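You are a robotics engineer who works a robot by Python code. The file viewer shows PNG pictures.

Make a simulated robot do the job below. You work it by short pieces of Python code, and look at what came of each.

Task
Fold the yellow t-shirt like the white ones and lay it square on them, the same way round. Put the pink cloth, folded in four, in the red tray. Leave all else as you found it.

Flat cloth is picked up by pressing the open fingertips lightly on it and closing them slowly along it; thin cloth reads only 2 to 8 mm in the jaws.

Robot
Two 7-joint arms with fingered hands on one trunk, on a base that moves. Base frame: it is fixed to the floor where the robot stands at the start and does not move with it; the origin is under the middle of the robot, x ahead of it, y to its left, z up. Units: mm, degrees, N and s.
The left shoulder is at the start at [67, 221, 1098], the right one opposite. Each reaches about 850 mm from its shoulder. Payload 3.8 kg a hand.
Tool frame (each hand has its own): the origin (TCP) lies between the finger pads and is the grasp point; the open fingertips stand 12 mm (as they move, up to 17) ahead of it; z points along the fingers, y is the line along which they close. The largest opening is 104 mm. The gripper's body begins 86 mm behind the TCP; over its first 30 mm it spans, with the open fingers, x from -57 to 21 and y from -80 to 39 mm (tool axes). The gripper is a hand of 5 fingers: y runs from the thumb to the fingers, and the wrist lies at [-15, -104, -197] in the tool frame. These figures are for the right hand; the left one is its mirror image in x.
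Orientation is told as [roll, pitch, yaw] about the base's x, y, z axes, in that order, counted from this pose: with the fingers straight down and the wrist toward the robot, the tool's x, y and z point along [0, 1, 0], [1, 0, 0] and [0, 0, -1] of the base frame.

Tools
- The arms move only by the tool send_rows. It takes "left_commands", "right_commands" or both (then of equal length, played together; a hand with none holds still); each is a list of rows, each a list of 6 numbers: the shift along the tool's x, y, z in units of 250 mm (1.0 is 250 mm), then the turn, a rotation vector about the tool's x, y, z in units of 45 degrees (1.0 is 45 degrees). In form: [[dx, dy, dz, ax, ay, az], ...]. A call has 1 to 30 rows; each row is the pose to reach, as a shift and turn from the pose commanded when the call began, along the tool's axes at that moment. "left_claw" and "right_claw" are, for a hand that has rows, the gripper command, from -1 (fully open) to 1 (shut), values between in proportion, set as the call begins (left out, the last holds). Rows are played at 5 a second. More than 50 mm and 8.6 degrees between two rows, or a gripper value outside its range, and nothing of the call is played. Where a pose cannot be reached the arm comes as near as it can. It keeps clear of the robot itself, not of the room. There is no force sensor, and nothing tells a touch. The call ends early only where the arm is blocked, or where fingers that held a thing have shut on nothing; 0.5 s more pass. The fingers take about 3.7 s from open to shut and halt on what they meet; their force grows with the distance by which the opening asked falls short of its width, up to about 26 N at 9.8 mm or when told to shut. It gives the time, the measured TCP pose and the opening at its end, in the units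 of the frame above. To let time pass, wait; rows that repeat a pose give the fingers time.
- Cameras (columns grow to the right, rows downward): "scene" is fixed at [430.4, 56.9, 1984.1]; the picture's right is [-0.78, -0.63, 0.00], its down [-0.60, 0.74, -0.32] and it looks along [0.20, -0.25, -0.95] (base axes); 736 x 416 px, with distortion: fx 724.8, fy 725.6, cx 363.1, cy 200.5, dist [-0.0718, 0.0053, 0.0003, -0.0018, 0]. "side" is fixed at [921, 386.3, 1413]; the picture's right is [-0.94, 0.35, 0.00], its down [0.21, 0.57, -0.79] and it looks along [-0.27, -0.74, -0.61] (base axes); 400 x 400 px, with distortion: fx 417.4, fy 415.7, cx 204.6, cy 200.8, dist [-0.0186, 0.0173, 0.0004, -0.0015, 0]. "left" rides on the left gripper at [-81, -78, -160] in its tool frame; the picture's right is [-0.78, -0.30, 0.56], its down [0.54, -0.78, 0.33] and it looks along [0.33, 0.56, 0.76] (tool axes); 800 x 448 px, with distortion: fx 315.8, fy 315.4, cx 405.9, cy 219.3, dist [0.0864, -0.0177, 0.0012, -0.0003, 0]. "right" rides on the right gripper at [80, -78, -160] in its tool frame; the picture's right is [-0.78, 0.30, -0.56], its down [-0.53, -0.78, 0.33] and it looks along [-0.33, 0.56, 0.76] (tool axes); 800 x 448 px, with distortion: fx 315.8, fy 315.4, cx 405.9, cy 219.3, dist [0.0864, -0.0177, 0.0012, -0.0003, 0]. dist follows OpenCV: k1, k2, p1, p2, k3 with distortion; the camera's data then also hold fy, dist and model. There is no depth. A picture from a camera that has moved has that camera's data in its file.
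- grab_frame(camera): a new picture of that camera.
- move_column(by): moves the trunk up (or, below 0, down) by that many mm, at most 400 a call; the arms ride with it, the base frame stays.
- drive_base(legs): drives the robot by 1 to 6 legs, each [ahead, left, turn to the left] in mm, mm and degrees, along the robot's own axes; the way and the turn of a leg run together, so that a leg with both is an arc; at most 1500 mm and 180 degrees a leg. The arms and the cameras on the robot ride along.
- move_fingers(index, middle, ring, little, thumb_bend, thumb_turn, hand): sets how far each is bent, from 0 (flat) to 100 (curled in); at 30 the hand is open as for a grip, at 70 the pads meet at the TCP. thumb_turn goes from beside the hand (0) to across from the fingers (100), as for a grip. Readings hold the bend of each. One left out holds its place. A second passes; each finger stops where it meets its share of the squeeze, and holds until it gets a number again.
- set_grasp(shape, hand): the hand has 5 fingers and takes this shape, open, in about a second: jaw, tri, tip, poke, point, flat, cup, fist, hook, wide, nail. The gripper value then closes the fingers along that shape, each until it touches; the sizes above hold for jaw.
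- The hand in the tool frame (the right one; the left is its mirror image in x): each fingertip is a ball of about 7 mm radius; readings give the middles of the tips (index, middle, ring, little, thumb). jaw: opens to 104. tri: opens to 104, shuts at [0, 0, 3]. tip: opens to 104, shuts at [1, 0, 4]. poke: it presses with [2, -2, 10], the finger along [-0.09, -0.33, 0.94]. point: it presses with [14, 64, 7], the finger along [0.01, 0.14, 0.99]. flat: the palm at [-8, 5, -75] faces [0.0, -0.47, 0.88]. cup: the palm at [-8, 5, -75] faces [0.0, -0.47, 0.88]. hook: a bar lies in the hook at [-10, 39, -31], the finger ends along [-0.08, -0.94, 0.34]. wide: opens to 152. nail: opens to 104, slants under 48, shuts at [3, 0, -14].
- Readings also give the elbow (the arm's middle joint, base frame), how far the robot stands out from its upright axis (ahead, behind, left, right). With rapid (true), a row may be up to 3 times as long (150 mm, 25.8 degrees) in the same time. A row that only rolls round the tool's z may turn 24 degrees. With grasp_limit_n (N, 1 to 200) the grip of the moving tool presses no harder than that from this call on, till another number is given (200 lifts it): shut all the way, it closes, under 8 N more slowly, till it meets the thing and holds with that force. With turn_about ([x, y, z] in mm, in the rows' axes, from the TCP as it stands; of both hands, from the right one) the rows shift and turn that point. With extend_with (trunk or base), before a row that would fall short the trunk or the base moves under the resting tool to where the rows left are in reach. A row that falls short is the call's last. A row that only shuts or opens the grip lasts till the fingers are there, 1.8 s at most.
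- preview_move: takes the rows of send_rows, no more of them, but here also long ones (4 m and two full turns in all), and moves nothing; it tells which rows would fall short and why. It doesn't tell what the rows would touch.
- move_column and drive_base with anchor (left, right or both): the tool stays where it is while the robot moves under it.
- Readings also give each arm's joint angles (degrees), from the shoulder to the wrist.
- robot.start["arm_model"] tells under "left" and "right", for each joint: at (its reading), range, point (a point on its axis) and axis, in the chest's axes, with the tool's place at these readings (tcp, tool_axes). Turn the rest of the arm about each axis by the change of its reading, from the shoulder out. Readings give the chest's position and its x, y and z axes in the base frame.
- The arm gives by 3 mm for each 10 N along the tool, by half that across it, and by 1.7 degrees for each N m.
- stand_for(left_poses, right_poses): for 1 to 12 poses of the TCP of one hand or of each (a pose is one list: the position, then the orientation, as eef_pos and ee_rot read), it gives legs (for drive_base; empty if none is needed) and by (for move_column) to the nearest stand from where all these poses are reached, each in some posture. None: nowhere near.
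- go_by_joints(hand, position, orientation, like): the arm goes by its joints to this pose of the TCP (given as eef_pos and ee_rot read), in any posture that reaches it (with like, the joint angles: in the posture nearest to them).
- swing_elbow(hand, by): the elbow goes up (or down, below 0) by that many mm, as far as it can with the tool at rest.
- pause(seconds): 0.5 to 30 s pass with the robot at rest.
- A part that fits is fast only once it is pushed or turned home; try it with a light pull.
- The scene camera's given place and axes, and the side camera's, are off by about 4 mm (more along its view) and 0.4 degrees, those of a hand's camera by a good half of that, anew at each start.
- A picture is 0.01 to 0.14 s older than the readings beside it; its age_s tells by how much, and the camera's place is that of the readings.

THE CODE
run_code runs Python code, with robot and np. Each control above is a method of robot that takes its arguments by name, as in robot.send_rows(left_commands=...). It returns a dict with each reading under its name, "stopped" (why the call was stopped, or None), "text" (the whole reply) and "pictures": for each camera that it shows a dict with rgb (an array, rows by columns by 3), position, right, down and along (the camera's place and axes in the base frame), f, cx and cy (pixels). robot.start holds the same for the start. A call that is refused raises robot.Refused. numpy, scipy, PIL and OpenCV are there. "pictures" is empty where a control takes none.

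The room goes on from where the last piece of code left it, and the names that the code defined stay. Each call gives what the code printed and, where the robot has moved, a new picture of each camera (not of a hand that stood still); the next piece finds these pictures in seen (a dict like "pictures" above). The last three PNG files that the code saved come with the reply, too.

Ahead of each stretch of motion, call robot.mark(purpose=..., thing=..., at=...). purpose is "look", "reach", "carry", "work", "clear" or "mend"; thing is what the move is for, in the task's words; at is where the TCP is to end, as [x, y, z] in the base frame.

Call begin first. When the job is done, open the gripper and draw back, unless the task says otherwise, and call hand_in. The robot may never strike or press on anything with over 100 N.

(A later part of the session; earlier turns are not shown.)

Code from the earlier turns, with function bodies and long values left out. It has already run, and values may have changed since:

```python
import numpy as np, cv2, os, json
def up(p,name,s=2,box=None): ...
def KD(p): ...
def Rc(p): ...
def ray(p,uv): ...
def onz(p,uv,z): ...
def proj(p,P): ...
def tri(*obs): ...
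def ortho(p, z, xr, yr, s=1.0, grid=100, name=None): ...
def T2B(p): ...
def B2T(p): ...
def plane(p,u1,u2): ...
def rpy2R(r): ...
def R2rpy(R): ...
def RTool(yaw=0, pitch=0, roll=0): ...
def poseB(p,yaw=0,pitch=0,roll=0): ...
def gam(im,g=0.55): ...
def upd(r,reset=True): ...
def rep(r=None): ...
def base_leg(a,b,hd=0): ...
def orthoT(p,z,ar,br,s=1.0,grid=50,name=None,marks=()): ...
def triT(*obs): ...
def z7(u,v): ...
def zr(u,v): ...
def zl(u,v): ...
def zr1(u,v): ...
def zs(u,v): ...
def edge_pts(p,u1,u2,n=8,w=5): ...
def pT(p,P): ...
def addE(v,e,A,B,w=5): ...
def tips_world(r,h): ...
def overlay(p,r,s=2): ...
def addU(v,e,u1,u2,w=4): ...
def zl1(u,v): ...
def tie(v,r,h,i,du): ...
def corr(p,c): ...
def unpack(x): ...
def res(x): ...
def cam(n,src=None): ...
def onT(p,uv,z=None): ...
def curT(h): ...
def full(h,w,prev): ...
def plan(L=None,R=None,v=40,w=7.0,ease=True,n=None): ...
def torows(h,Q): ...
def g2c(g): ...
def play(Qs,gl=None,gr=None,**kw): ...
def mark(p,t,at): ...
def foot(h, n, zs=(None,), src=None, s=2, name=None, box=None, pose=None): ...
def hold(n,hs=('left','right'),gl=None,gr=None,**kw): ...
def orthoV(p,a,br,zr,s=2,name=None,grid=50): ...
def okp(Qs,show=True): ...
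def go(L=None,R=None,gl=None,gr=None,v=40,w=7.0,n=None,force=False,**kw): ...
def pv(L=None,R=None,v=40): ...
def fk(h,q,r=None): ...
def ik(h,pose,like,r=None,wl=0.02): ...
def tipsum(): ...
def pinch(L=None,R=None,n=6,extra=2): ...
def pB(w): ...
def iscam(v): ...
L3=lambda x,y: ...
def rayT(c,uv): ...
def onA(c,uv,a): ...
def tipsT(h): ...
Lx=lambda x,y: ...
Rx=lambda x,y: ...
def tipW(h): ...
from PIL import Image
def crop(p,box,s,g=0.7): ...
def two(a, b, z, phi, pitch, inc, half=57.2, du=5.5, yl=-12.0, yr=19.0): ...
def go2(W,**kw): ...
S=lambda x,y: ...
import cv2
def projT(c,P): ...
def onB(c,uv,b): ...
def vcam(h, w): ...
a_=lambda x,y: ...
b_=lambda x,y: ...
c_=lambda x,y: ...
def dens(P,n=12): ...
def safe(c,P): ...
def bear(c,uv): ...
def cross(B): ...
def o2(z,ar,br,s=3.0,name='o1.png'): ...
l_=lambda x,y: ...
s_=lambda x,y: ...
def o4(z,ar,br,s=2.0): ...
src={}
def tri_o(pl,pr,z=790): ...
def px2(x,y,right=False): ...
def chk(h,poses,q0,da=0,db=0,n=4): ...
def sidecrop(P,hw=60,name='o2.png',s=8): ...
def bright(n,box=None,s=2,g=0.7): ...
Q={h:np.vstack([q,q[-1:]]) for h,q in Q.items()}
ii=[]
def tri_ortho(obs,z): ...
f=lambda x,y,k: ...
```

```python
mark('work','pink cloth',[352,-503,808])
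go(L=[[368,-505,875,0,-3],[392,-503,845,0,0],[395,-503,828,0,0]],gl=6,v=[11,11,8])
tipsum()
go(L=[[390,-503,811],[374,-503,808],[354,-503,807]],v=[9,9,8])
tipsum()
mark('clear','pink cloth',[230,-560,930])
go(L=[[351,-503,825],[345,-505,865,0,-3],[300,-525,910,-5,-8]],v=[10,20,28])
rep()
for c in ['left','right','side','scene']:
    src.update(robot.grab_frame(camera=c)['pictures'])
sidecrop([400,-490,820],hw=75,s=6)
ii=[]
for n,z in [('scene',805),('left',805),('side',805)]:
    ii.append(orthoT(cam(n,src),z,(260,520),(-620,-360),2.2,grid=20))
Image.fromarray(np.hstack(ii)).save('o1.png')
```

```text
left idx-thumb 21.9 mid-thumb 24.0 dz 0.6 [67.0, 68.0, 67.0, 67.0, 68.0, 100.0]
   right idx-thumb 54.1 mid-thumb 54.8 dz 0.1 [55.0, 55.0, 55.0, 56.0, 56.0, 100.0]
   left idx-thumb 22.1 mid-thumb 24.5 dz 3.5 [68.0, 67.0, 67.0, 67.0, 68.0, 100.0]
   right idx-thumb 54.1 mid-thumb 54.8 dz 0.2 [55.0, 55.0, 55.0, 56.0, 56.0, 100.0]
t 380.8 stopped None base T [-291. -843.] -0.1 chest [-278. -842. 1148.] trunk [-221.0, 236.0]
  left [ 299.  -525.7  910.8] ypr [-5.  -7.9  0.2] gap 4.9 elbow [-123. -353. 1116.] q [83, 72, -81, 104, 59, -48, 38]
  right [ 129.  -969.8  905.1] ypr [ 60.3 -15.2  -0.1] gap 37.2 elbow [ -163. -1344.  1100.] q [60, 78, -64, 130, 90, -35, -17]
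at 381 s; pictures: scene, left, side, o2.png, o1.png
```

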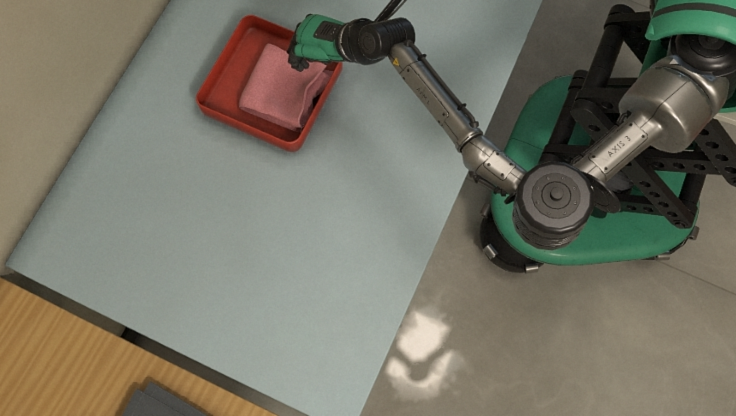

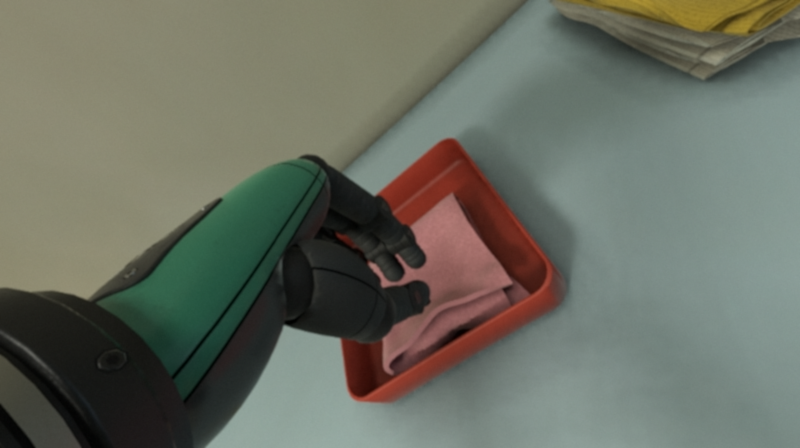

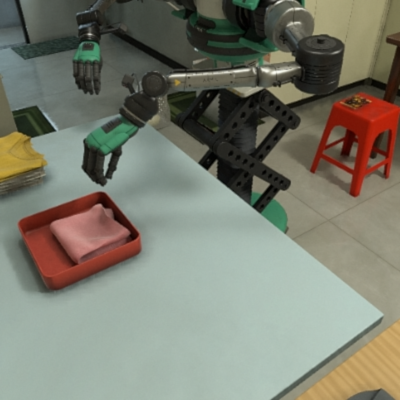

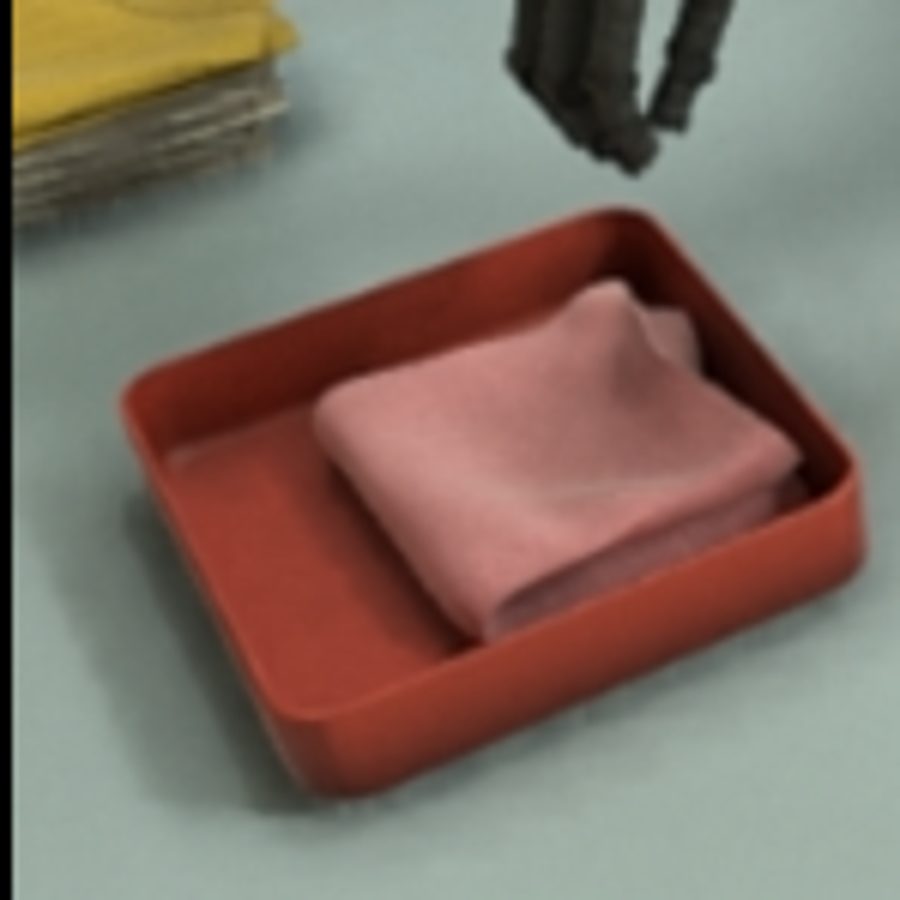

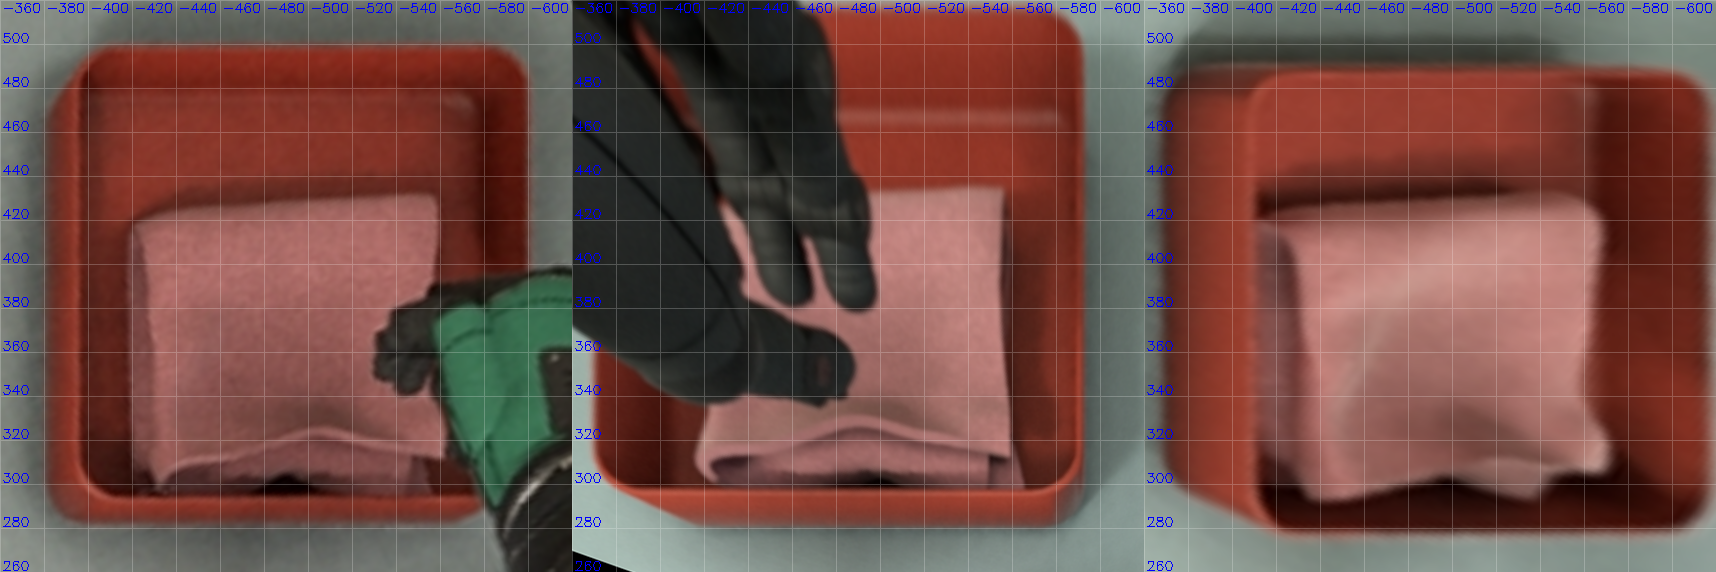

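```python
mark('mend','pink cloth',[396,-496,809])
go(L=[[345,-506,872,0,-3],[366,-495,835,0,0],[368,-495,818],[369,-495,808.5]],v=[26,20,10,7])
tipsum()
go(L=[[396,-496,808.5]],v=8)
tipsum()
mark('clear','pink cloth',[200,-600,925])
go(L=[[396,-496,826],[388,-498,866,0,-3]],v=[10,20])
go(L=[[320,-530,912,-8,-8],[200,-600,925,-20,-12]],R=[[135,-985,915,45,-14],[150,-1010,925,25,-12]],gl=104,gr=104,v=20)
rep()
for c in ['left','right','side','scene']:
    src.update(robot.grab_frame(camera=c)['pictures'])
sidecrop([400,-560,820],hw=90,s=5)
ii=[]
for n,z in [('scene',805),('left',805),('side',805)]:
    ii.append(orthoT(cam(n,src),z,(260,520),(-620,-360),2.2,grid=20))
Image.fromarray(np.hstack(ii)).save('o1.png')
```

```text
left idx-thumb 22.8 mid-thumb 24.7 dz 2.6 [68.0, 69.0, 68.0, 67.0, 68.0, 100.0]
   right idx-thumb 54.1 mid-thumb 54.8 dz 0.2 [55.0, 55.0, 55.0, 56.0, 56.0, 100.0]
   left idx-thumb 14.3 mid-thumb 15.4 dz 1.9 [70.0, 71.0, 70.0, 70.0, 73.0, 100.0]
   right idx-thumb 54.1 mid-thumb 54.8 dz 0.3 [55.0, 55.0, 55.0, 56.0, 56.0, 100.0]
t 388.8 stopped None base T [-291. -843.] -0.1 chest [-278. -842. 1148.] trunk [-221.0, 236.0]
  left [ 199.1 -600.6  925.3] ypr [-19.9 -12.3   0. ] gap 96.9 elbow [-187. -332. 1130.] q [79, 85, -79, 129, 56, -41, 38]
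  right [  149.  -1009.6   925.1] ypr [ 24.9 -12.3   0.1] gap 96.9 elbow [ -173. -1347.  1108.] q [59, 81, -60, 140, 46, -50, 46]
at 390 s; pictures: scene, right, left, side, o2.png, o1.png
```

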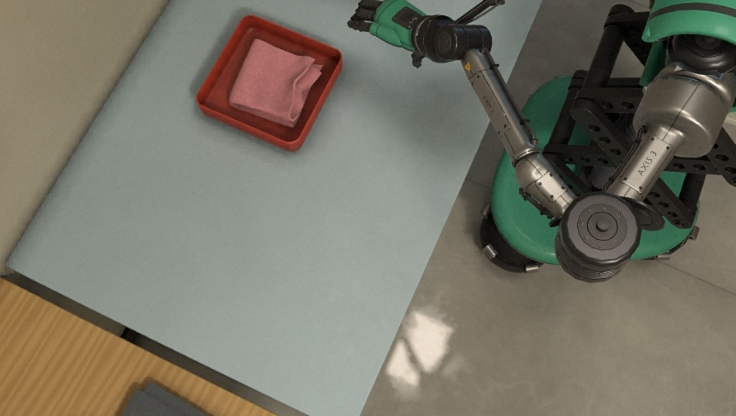

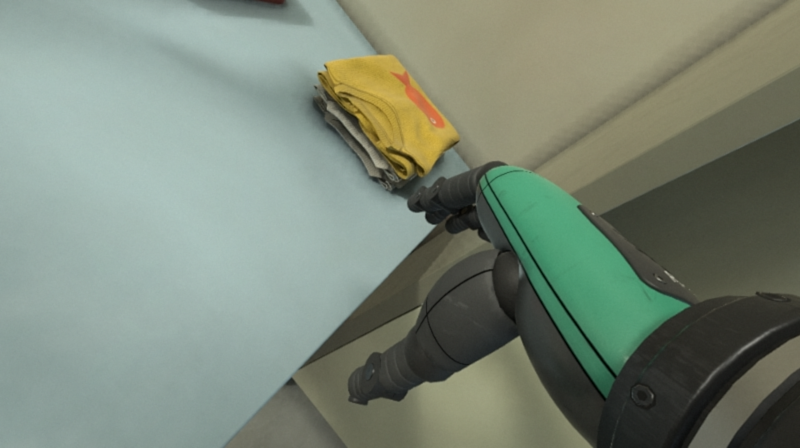

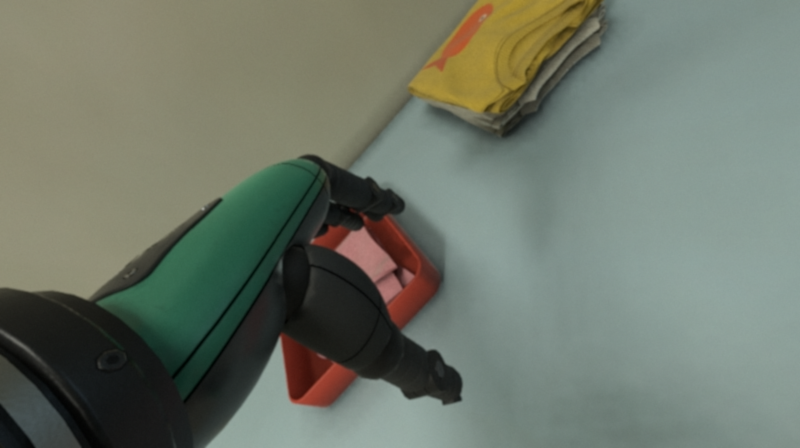

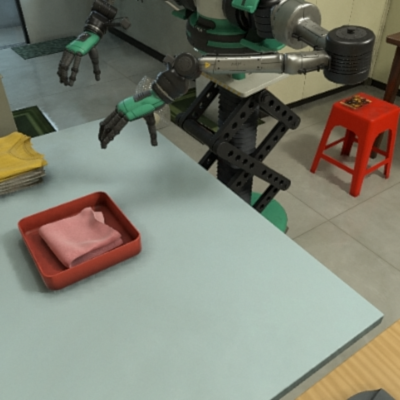

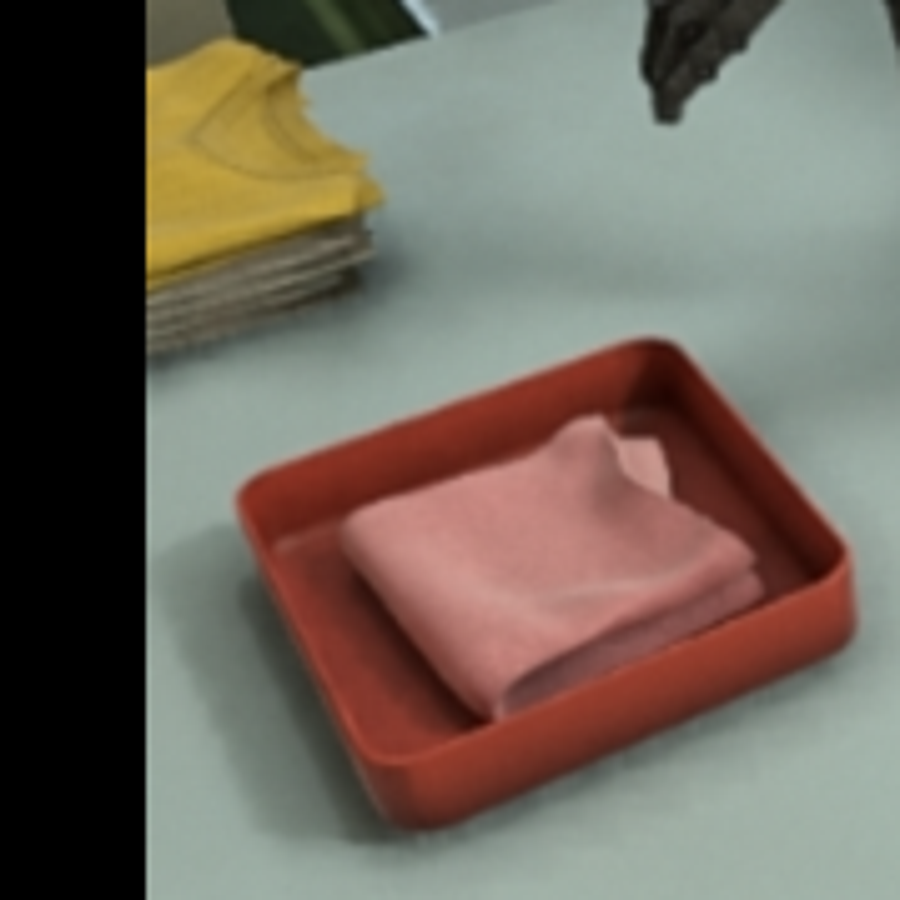

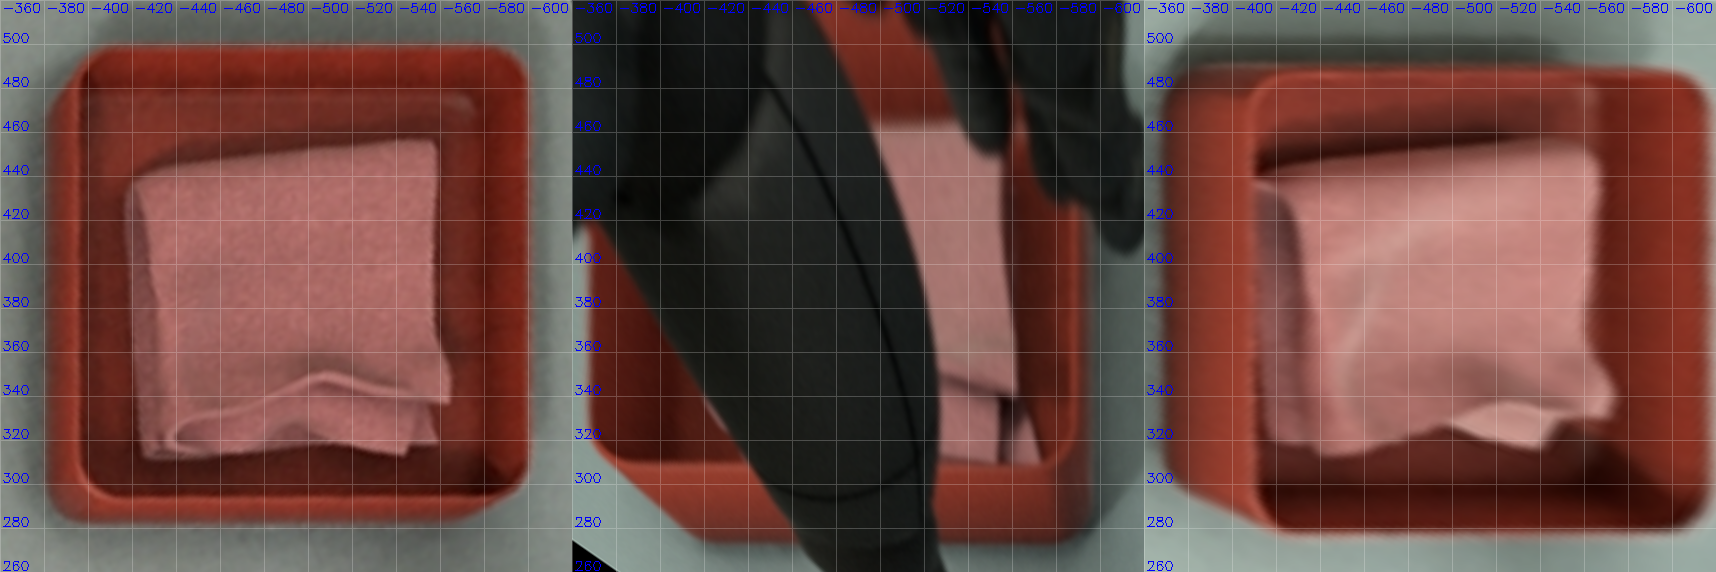

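```python
a=bright('left',(390,0,630,150),4,0.8); b=bright('right',(270,45,510,195),4,0.8)
top=np.hstack([a,b])
s0=robot.start['pictures']
def rs(im,h): return cv2.resize(im,(int(im.shape[1]*h/im.shape[0]),h),interpolation=cv2.INTER_CUBIC)
bot=np.hstack([rs(s0['side']['rgb'][100:300,0:160],600),rs(src['side']['rgb'][100:300,0:160],600),rs(s0['scene']['rgb'][0:200,180:340],600),rs(src['scene']['rgb'][0:200,180:340],600)])
Image.fromarray(np.vstack([top,bot])).save('o1.png')
ii=[orthoT(cam(n,src),846,(320,600),(-1000,-710),2.4,grid=20) for n in ('left','right')]
Image.fromarray(np.hstack(ii)).save('o2.png')
```

```text
at 390 s; pictures: o1.png, o2.png
```

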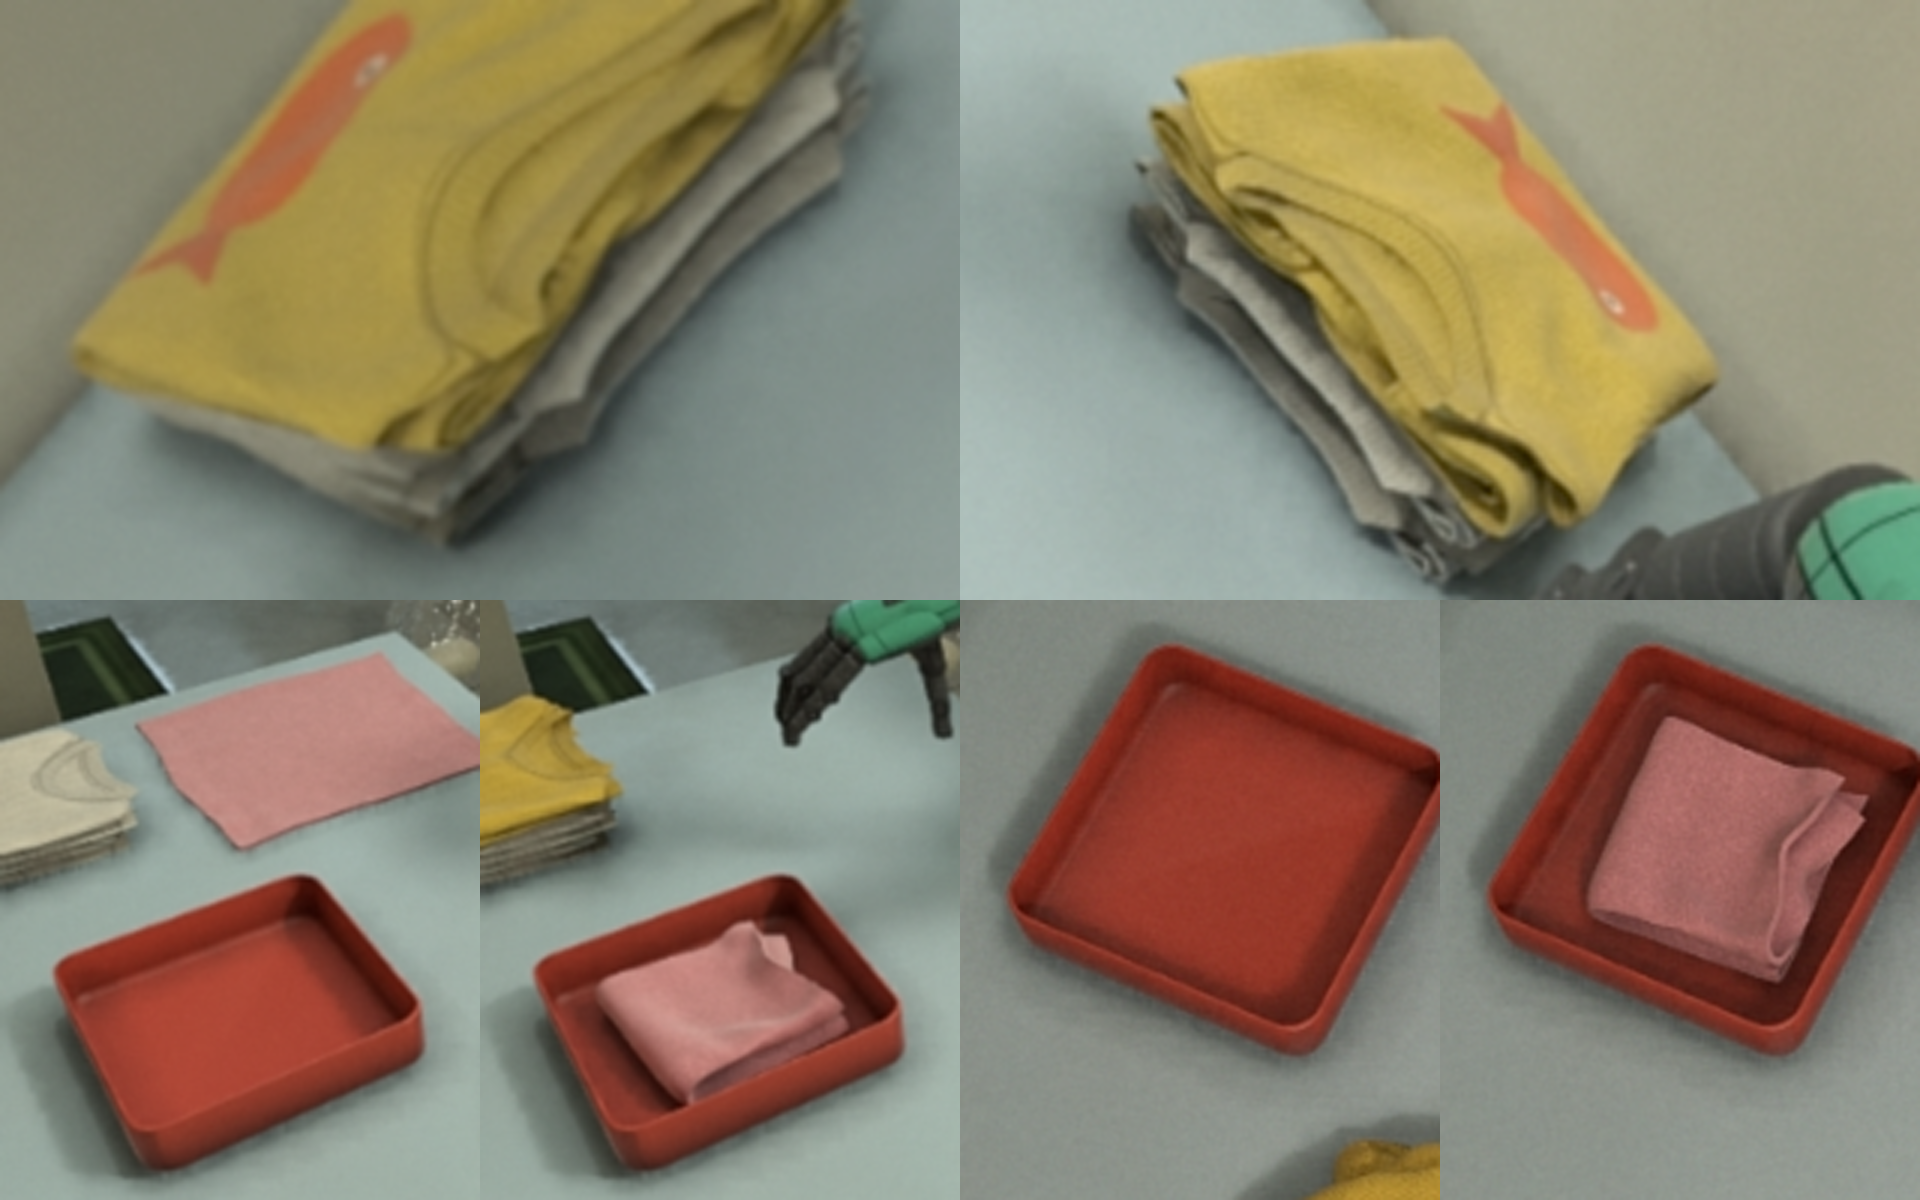

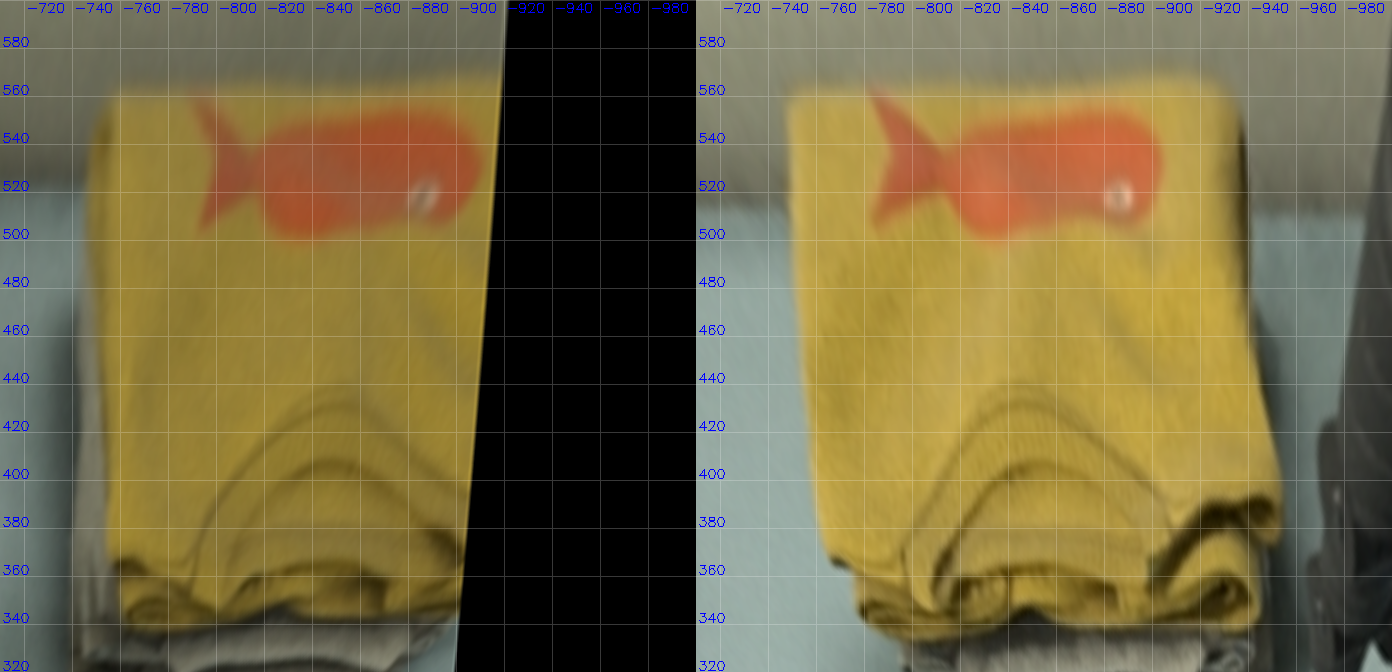

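Request:
hand_in()

```text
Handed in.
```

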